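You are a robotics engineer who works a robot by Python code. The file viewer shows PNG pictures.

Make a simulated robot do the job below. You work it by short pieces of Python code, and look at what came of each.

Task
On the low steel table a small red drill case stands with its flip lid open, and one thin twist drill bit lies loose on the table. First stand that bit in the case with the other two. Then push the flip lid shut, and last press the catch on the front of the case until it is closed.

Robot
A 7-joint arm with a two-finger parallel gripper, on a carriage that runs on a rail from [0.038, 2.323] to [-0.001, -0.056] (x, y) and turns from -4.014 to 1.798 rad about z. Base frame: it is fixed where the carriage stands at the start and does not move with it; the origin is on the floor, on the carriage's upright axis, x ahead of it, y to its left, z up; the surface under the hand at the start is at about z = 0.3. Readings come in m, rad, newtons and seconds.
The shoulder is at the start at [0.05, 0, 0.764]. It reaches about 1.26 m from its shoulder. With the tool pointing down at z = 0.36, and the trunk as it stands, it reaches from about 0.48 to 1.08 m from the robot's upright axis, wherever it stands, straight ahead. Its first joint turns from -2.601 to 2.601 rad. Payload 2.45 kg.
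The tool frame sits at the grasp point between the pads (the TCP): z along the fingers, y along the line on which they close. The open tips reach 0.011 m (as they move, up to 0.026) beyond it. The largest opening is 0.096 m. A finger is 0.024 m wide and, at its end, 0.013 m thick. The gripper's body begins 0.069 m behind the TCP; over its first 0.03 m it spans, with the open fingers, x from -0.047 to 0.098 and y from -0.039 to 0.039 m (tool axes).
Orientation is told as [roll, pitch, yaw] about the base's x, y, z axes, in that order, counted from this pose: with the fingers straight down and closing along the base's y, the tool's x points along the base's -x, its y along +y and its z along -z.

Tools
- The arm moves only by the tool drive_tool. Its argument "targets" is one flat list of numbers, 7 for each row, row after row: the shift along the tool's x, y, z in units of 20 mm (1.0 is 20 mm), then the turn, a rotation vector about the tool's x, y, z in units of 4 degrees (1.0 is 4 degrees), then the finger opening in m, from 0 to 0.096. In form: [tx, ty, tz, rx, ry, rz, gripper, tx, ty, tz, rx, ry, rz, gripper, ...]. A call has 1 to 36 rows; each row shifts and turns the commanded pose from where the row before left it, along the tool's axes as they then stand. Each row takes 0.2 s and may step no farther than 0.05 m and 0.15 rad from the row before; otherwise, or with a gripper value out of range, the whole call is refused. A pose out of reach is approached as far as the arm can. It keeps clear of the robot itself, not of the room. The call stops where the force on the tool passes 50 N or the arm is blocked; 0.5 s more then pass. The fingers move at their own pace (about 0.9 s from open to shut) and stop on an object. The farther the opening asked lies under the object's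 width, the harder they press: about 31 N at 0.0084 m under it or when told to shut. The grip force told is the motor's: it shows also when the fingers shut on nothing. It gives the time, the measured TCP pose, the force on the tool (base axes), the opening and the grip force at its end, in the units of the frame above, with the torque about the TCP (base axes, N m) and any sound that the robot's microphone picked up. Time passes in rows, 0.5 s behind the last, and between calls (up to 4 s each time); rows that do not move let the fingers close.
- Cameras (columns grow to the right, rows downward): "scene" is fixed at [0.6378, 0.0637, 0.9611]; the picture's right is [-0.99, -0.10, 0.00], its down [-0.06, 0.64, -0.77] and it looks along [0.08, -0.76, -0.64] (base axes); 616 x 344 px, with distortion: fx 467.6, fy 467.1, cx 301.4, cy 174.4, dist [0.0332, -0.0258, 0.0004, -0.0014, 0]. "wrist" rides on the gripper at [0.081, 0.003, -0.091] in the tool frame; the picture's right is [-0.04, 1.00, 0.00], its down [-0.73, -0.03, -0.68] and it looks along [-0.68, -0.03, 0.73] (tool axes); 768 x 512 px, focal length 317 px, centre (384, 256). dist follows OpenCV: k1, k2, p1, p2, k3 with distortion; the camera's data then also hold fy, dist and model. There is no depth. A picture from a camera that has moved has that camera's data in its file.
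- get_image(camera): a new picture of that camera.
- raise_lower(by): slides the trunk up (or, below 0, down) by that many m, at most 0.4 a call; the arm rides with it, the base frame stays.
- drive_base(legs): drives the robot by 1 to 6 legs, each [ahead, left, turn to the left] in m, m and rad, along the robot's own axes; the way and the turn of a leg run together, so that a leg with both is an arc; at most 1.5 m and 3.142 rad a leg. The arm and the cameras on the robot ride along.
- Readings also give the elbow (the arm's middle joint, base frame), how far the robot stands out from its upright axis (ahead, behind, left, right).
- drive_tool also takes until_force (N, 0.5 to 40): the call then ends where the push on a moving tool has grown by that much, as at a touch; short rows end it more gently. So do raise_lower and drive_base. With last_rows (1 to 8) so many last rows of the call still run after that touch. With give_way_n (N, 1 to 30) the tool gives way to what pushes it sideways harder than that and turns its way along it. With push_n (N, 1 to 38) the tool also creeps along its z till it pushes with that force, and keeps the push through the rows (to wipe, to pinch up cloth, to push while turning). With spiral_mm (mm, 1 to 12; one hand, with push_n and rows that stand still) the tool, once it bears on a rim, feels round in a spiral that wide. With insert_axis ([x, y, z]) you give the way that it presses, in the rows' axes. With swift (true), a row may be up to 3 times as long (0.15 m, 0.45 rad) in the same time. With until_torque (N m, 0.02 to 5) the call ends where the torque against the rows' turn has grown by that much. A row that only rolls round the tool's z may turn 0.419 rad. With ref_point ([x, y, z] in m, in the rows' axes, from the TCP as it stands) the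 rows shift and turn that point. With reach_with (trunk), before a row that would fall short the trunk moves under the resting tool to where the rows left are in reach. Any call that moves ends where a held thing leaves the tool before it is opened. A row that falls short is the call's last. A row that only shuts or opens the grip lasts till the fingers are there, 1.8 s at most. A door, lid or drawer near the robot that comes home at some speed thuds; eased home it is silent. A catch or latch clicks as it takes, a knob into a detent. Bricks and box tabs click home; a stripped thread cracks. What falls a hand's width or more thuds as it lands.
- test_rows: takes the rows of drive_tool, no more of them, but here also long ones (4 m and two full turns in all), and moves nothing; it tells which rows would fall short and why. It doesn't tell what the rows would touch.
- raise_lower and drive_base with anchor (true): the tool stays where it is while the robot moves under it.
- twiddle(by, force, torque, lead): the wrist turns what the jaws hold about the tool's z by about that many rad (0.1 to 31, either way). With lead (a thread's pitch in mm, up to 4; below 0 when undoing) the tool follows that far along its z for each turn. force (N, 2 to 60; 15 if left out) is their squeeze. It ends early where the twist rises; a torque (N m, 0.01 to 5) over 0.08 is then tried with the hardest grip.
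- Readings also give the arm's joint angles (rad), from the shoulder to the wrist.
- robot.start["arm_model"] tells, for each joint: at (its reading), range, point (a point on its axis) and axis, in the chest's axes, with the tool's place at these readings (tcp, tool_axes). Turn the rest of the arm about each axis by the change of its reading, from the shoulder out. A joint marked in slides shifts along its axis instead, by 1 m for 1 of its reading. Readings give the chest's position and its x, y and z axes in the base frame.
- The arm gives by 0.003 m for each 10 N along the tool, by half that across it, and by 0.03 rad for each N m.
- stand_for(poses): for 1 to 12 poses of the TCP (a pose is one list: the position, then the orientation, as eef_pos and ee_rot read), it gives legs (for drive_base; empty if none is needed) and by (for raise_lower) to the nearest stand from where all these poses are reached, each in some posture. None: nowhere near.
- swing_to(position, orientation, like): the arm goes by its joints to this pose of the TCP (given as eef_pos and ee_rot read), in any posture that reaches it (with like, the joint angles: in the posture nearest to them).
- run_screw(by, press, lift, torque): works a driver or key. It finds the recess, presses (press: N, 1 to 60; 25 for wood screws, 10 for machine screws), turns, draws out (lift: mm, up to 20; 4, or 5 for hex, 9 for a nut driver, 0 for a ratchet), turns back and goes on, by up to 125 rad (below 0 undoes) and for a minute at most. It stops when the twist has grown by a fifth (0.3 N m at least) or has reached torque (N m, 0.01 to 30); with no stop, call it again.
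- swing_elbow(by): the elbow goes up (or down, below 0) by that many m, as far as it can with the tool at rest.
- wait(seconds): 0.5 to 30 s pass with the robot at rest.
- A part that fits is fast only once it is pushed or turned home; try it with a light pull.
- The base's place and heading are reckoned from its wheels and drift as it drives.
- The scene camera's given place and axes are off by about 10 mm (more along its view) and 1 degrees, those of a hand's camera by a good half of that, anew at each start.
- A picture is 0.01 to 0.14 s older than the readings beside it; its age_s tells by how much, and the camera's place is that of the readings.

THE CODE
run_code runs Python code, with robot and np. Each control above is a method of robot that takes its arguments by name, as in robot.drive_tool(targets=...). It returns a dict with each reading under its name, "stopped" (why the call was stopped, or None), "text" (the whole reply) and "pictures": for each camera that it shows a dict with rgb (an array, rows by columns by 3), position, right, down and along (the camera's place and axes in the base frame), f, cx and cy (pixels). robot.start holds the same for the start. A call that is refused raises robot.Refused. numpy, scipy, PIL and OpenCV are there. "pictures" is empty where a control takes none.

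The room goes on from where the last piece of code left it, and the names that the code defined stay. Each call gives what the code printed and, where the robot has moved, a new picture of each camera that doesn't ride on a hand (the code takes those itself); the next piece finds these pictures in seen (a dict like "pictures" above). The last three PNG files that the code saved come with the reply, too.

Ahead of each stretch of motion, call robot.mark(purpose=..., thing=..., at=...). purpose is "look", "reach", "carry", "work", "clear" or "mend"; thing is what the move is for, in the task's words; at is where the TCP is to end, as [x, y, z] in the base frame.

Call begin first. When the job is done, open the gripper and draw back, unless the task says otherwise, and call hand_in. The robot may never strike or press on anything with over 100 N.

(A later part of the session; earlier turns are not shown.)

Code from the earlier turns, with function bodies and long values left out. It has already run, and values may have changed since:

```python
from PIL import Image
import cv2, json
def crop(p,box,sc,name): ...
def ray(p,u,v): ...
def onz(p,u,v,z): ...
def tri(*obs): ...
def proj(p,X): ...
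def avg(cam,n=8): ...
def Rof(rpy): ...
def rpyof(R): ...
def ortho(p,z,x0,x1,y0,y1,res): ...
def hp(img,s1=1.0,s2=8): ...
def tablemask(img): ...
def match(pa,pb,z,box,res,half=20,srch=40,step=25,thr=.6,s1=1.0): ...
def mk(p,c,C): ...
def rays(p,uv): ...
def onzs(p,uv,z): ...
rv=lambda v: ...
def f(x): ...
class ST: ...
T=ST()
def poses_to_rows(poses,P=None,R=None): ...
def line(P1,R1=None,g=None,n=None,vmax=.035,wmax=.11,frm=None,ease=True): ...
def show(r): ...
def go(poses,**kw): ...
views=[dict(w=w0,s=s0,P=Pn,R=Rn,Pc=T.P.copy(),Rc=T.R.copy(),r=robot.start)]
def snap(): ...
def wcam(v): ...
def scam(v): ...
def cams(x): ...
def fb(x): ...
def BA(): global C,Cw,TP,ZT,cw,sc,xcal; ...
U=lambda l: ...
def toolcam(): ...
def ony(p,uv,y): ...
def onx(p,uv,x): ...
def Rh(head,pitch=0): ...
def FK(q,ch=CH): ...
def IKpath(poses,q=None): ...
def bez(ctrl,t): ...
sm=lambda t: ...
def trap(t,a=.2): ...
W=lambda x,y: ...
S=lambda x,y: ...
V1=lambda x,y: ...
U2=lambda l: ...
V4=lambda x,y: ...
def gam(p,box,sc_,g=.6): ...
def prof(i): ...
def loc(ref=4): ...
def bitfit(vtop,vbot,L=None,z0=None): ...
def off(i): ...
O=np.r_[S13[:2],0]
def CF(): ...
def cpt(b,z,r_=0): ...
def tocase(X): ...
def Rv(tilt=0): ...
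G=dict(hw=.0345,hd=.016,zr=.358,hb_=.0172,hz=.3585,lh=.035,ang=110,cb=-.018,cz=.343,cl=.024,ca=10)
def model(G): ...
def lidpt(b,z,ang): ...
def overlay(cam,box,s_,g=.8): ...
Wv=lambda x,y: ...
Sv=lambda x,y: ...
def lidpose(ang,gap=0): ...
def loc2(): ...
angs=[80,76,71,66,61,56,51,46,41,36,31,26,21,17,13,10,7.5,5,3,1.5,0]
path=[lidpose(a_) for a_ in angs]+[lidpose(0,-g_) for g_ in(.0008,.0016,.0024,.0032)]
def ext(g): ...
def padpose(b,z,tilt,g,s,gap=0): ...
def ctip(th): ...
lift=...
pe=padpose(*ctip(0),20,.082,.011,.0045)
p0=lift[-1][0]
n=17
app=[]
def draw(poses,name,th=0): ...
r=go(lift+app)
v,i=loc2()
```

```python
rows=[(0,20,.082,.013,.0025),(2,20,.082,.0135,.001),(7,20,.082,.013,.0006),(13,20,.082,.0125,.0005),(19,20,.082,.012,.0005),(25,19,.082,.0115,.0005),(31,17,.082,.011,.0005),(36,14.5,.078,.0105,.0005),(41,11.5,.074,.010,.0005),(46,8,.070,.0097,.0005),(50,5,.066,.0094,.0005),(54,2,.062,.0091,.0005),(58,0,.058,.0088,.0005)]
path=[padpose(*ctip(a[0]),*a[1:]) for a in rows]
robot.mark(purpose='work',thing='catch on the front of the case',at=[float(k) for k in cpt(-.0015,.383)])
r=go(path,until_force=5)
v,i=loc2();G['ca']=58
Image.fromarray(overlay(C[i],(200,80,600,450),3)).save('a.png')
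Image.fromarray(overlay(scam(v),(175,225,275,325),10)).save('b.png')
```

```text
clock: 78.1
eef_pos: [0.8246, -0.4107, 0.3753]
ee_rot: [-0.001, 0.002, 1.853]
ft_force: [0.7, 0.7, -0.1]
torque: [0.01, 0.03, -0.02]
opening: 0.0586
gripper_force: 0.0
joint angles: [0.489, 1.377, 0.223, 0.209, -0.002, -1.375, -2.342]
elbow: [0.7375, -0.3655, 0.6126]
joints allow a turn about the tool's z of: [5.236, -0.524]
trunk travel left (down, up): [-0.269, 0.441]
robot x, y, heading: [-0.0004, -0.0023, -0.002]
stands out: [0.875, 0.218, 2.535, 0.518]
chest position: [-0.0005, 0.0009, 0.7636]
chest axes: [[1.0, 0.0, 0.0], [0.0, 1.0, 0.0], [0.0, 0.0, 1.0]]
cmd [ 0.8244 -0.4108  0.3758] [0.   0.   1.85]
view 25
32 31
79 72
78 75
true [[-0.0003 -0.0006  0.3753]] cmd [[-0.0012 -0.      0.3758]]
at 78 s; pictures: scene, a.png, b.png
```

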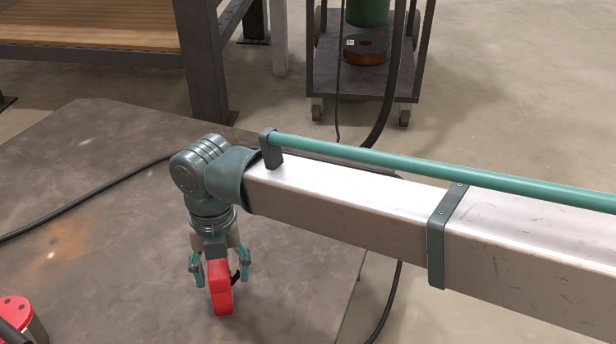

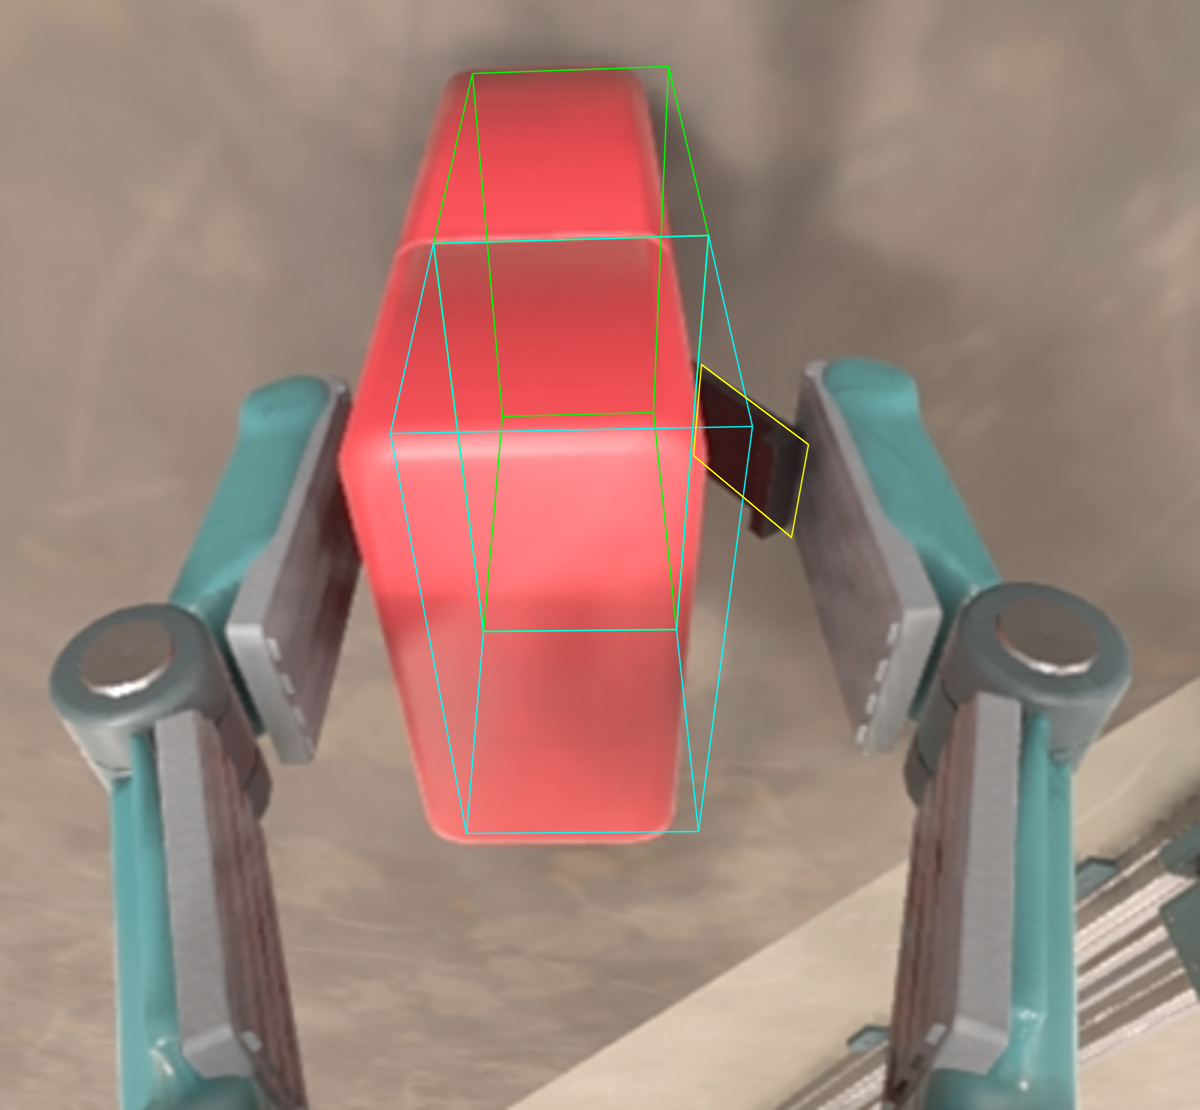

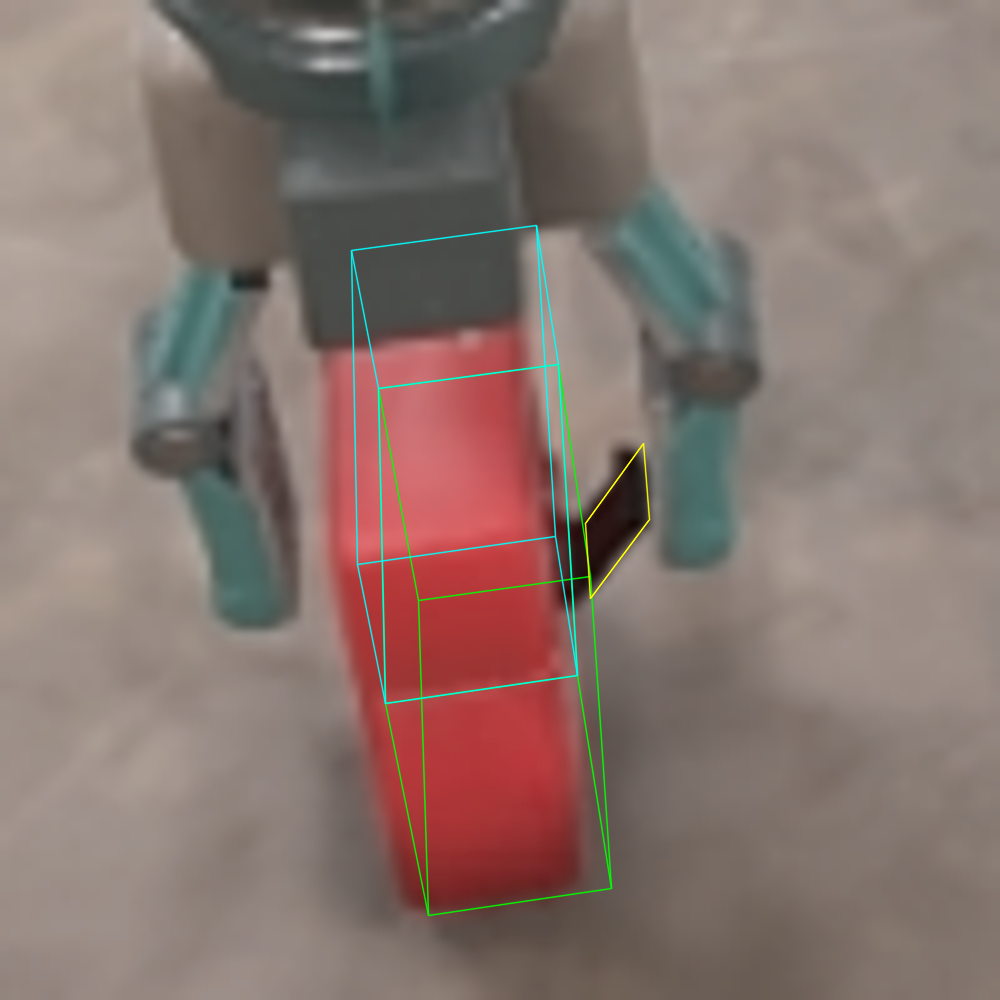

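```python
path=[(cpt(b_,z_+ext(g_)+.0005),Rv(0),g_) for g_,z_,b_ in[(.058,.3545,-.0012),(.054,.3562,-.001),(.050,.3574,-.0006),(.046,.358,0),(.042,.358,.0005),(.038,.358,.0008),(.034,.358,.0008),(.0305,.358,.0008)]]
path+=[path[-1]]*2
r=go(path)
v,i=loc2();G['ca']=90
Image.fromarray(overlay(C[i],(200,80,600,450),3)).save('a.png')
Image.fromarray(gam(v['s'],(175,225,275,325),10,.8)).save('b.png')
```

```text
clock: 81.1
eef_pos: [0.8263, -0.4118, 0.3827]
ee_rot: [0.004, 0.002, 1.854]
ft_force: [-0.1, 0.7, -0.6]
mean force: [0.01, -0.02, 0.13]
torque: [0.02, 0.01, -0.01]
opening: 0.0373
gripper_force: 23.5
joint angles: [0.485, 1.386, 0.223, 0.211, -0.003, -1.386, -2.339]
elbow: [0.7429, -0.3607, 0.618]
joints allow a turn about the tool's z of: [5.236, -0.524]
trunk travel left (down, up): [-0.269, 0.441]
robot x, y, heading: [-0.0004, -0.0023, -0.002]
stands out: [0.877, 0.218, 2.535, 0.517]
chest position: [-0.0004, 0.0008, 0.7636]
chest axes: [[1.0, 0.0, -0.0002], [0.0, 1.0, 0.0001], [0.0002, -0.0001, 1.0]]
heard: click
cmd [ 0.8263 -0.4102  0.3839] [0.   0.   1.85]
view 26
41 40
90 85
88 84
true [[ 0.0013 -0.0003  0.3822]] cmd [[0.0008 0.     0.3839]]
at 81 s; pictures: scene, a.png, b.png
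```

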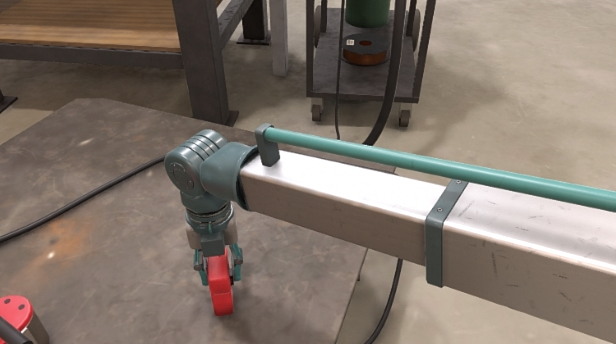

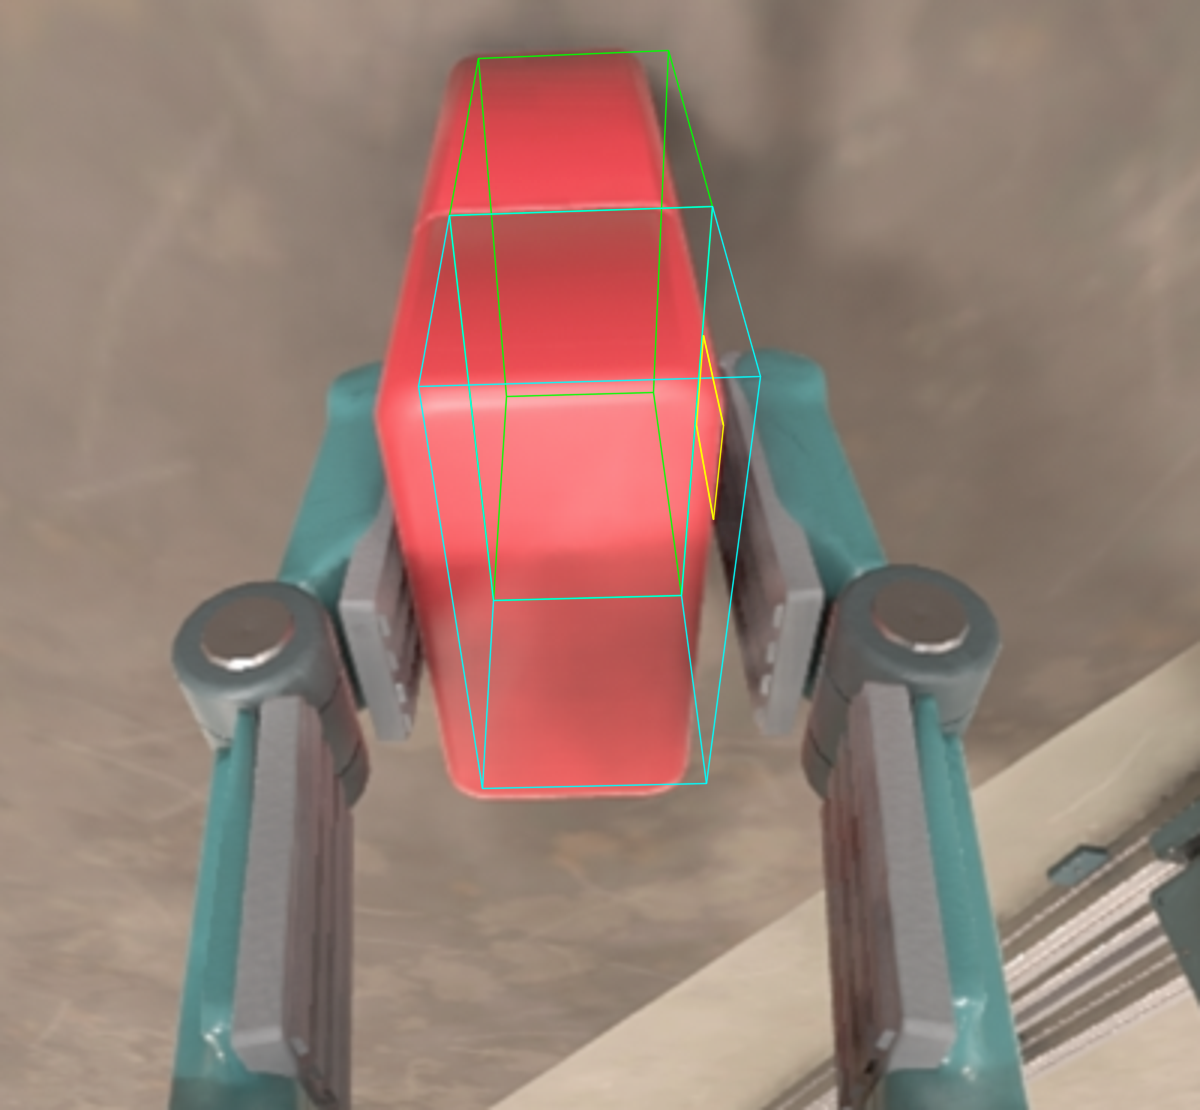

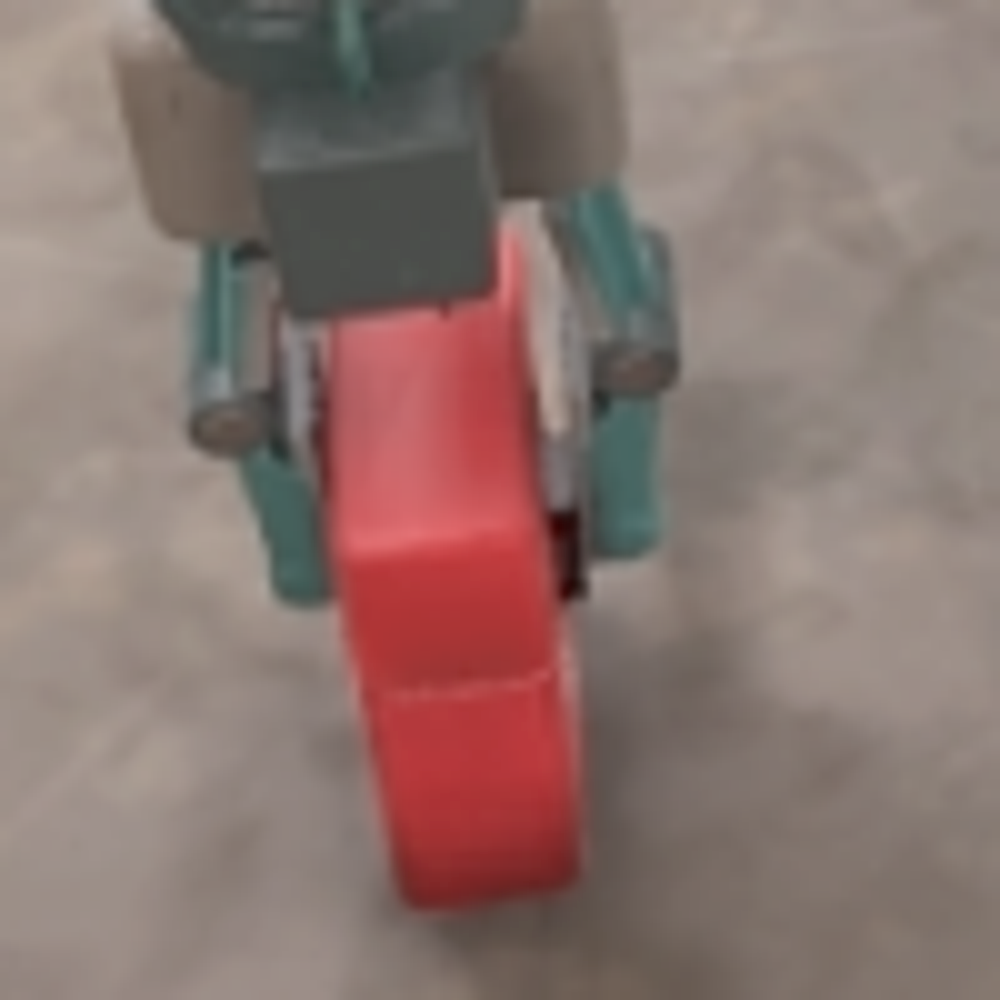

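```python
pe=cpt(-.06,.47,.01);p0=T.P.copy()
robot.mark(purpose='clear',thing='drill case',at=[float(k) for k in pe])
path=[(p0,T.R,.08)]+[(bez([p0,p0+[0,0,.06],p0+[0,0,.08],pe],float(sm(t))),T.R,.08) for t in np.arange(1,11)/10]
r=go(path)
v,i=loc2()
Image.fromarray(v['w']['rgb']).save('a.png')
u=proj(C[i],cpt(-.012,.357))[0].astype(int);print(u)
Image.fromarray(gam(v['w'],(u[0]-90,max(u[1]-90,0),u[0]+60,u[1]+80),6,.8)).save('c.png')
Image.fromarray(gam(v['s'],(175,225,275,325),10,.8)).save('b.png')
```

```text
clock: 85.3
eef_pos: [0.7653, -0.4177, 0.4703]
ee_rot: [0.004, 0.002, 1.854]
ft_force: [0.0, -0.1, 0.0]
torque: [-0.02, -0.01, 0.02]
opening: 0.0797
gripper_force: 0.1
joint angles: [0.527, 1.478, 0.192, 0.18, -0.003, -1.478, -2.381]
elbow: [0.6812, -0.3682, 0.6953]
joints allow a turn about the tool's z of: [5.236, -0.524]
trunk travel left (down, up): [-0.269, 0.441]
robot x, y, heading: [-0.0004, -0.0023, -0.002]
stands out: [0.826, 0.219, 2.535, 0.524]
chest position: [-0.0005, 0.0009, 0.7636]
chest axes: [[1.0, 0.0, 0.0], [0.0, 1.0, 0.0], [0.0, 0.0, 1.0]]
cmd [ 0.7651 -0.4174  0.47  ] [0.   0.   1.85]
view 27
51 50
94 91
88 86
true [[-0.0591  0.0095  0.47  ]] cmd [[-0.06  0.01  0.47]]
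[311 125]
at 85 s; pictures: scene, a.png, c.png, b.png
```

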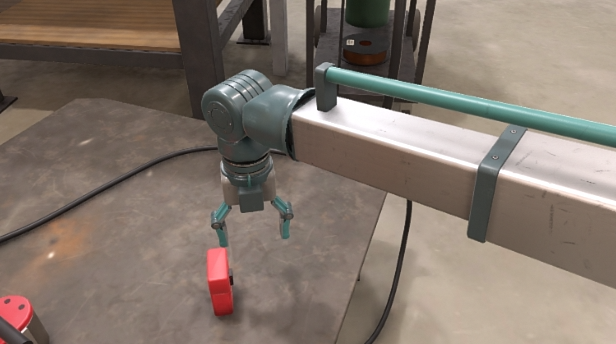

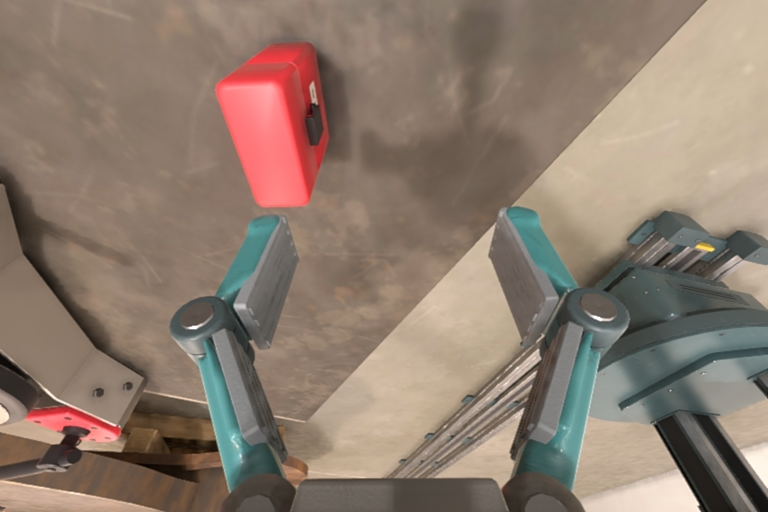

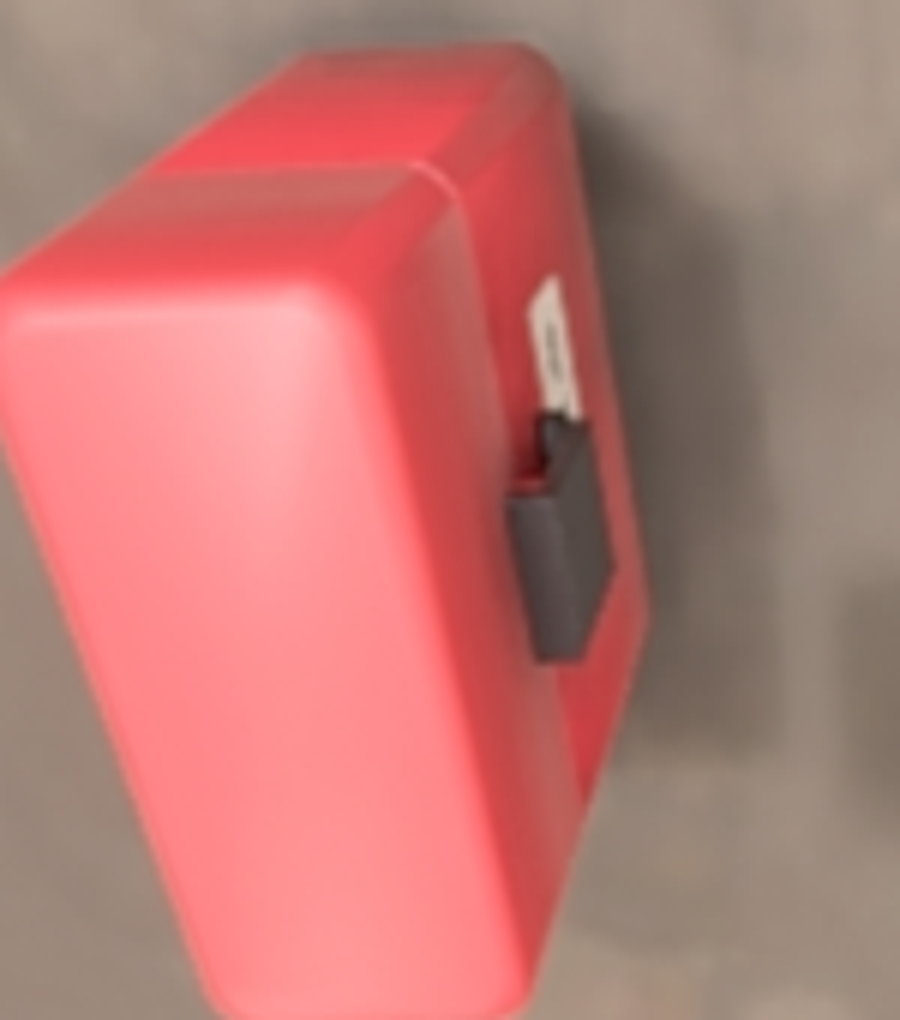

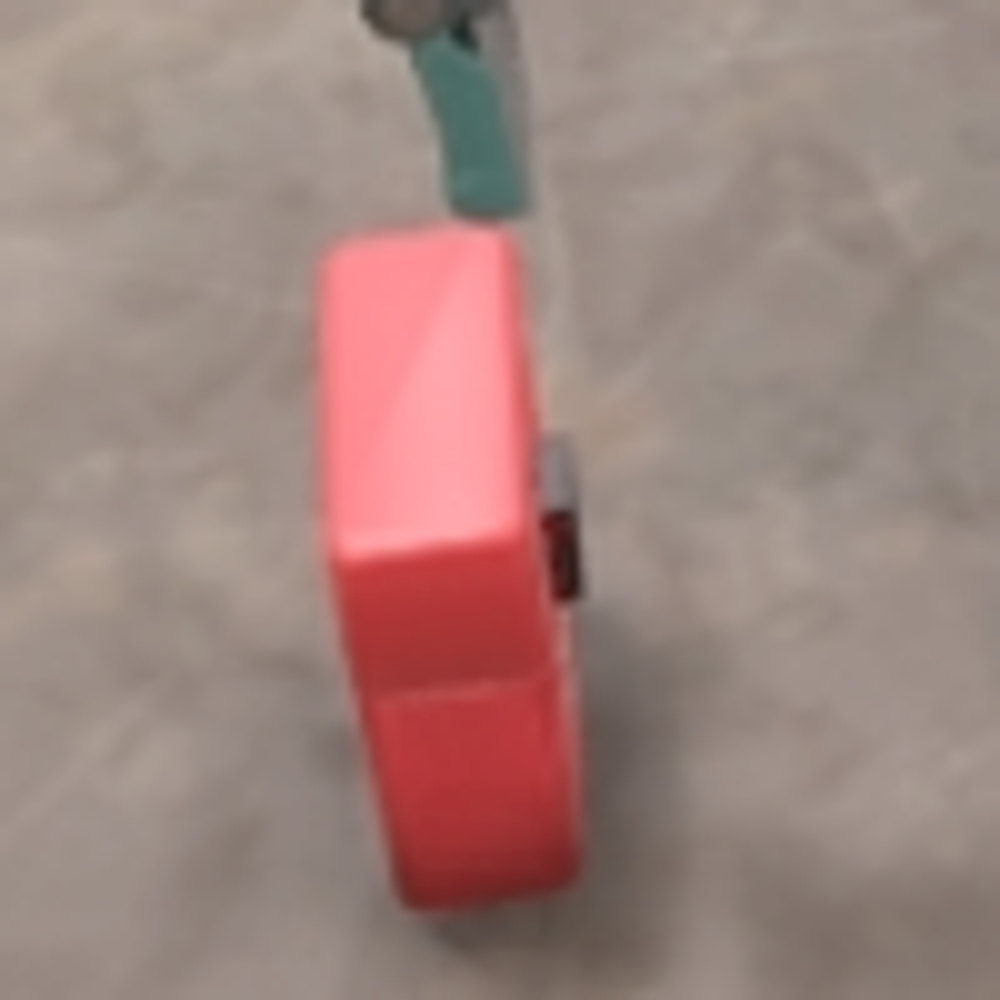

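Request:
hand_in()

```text
Handed in.
```

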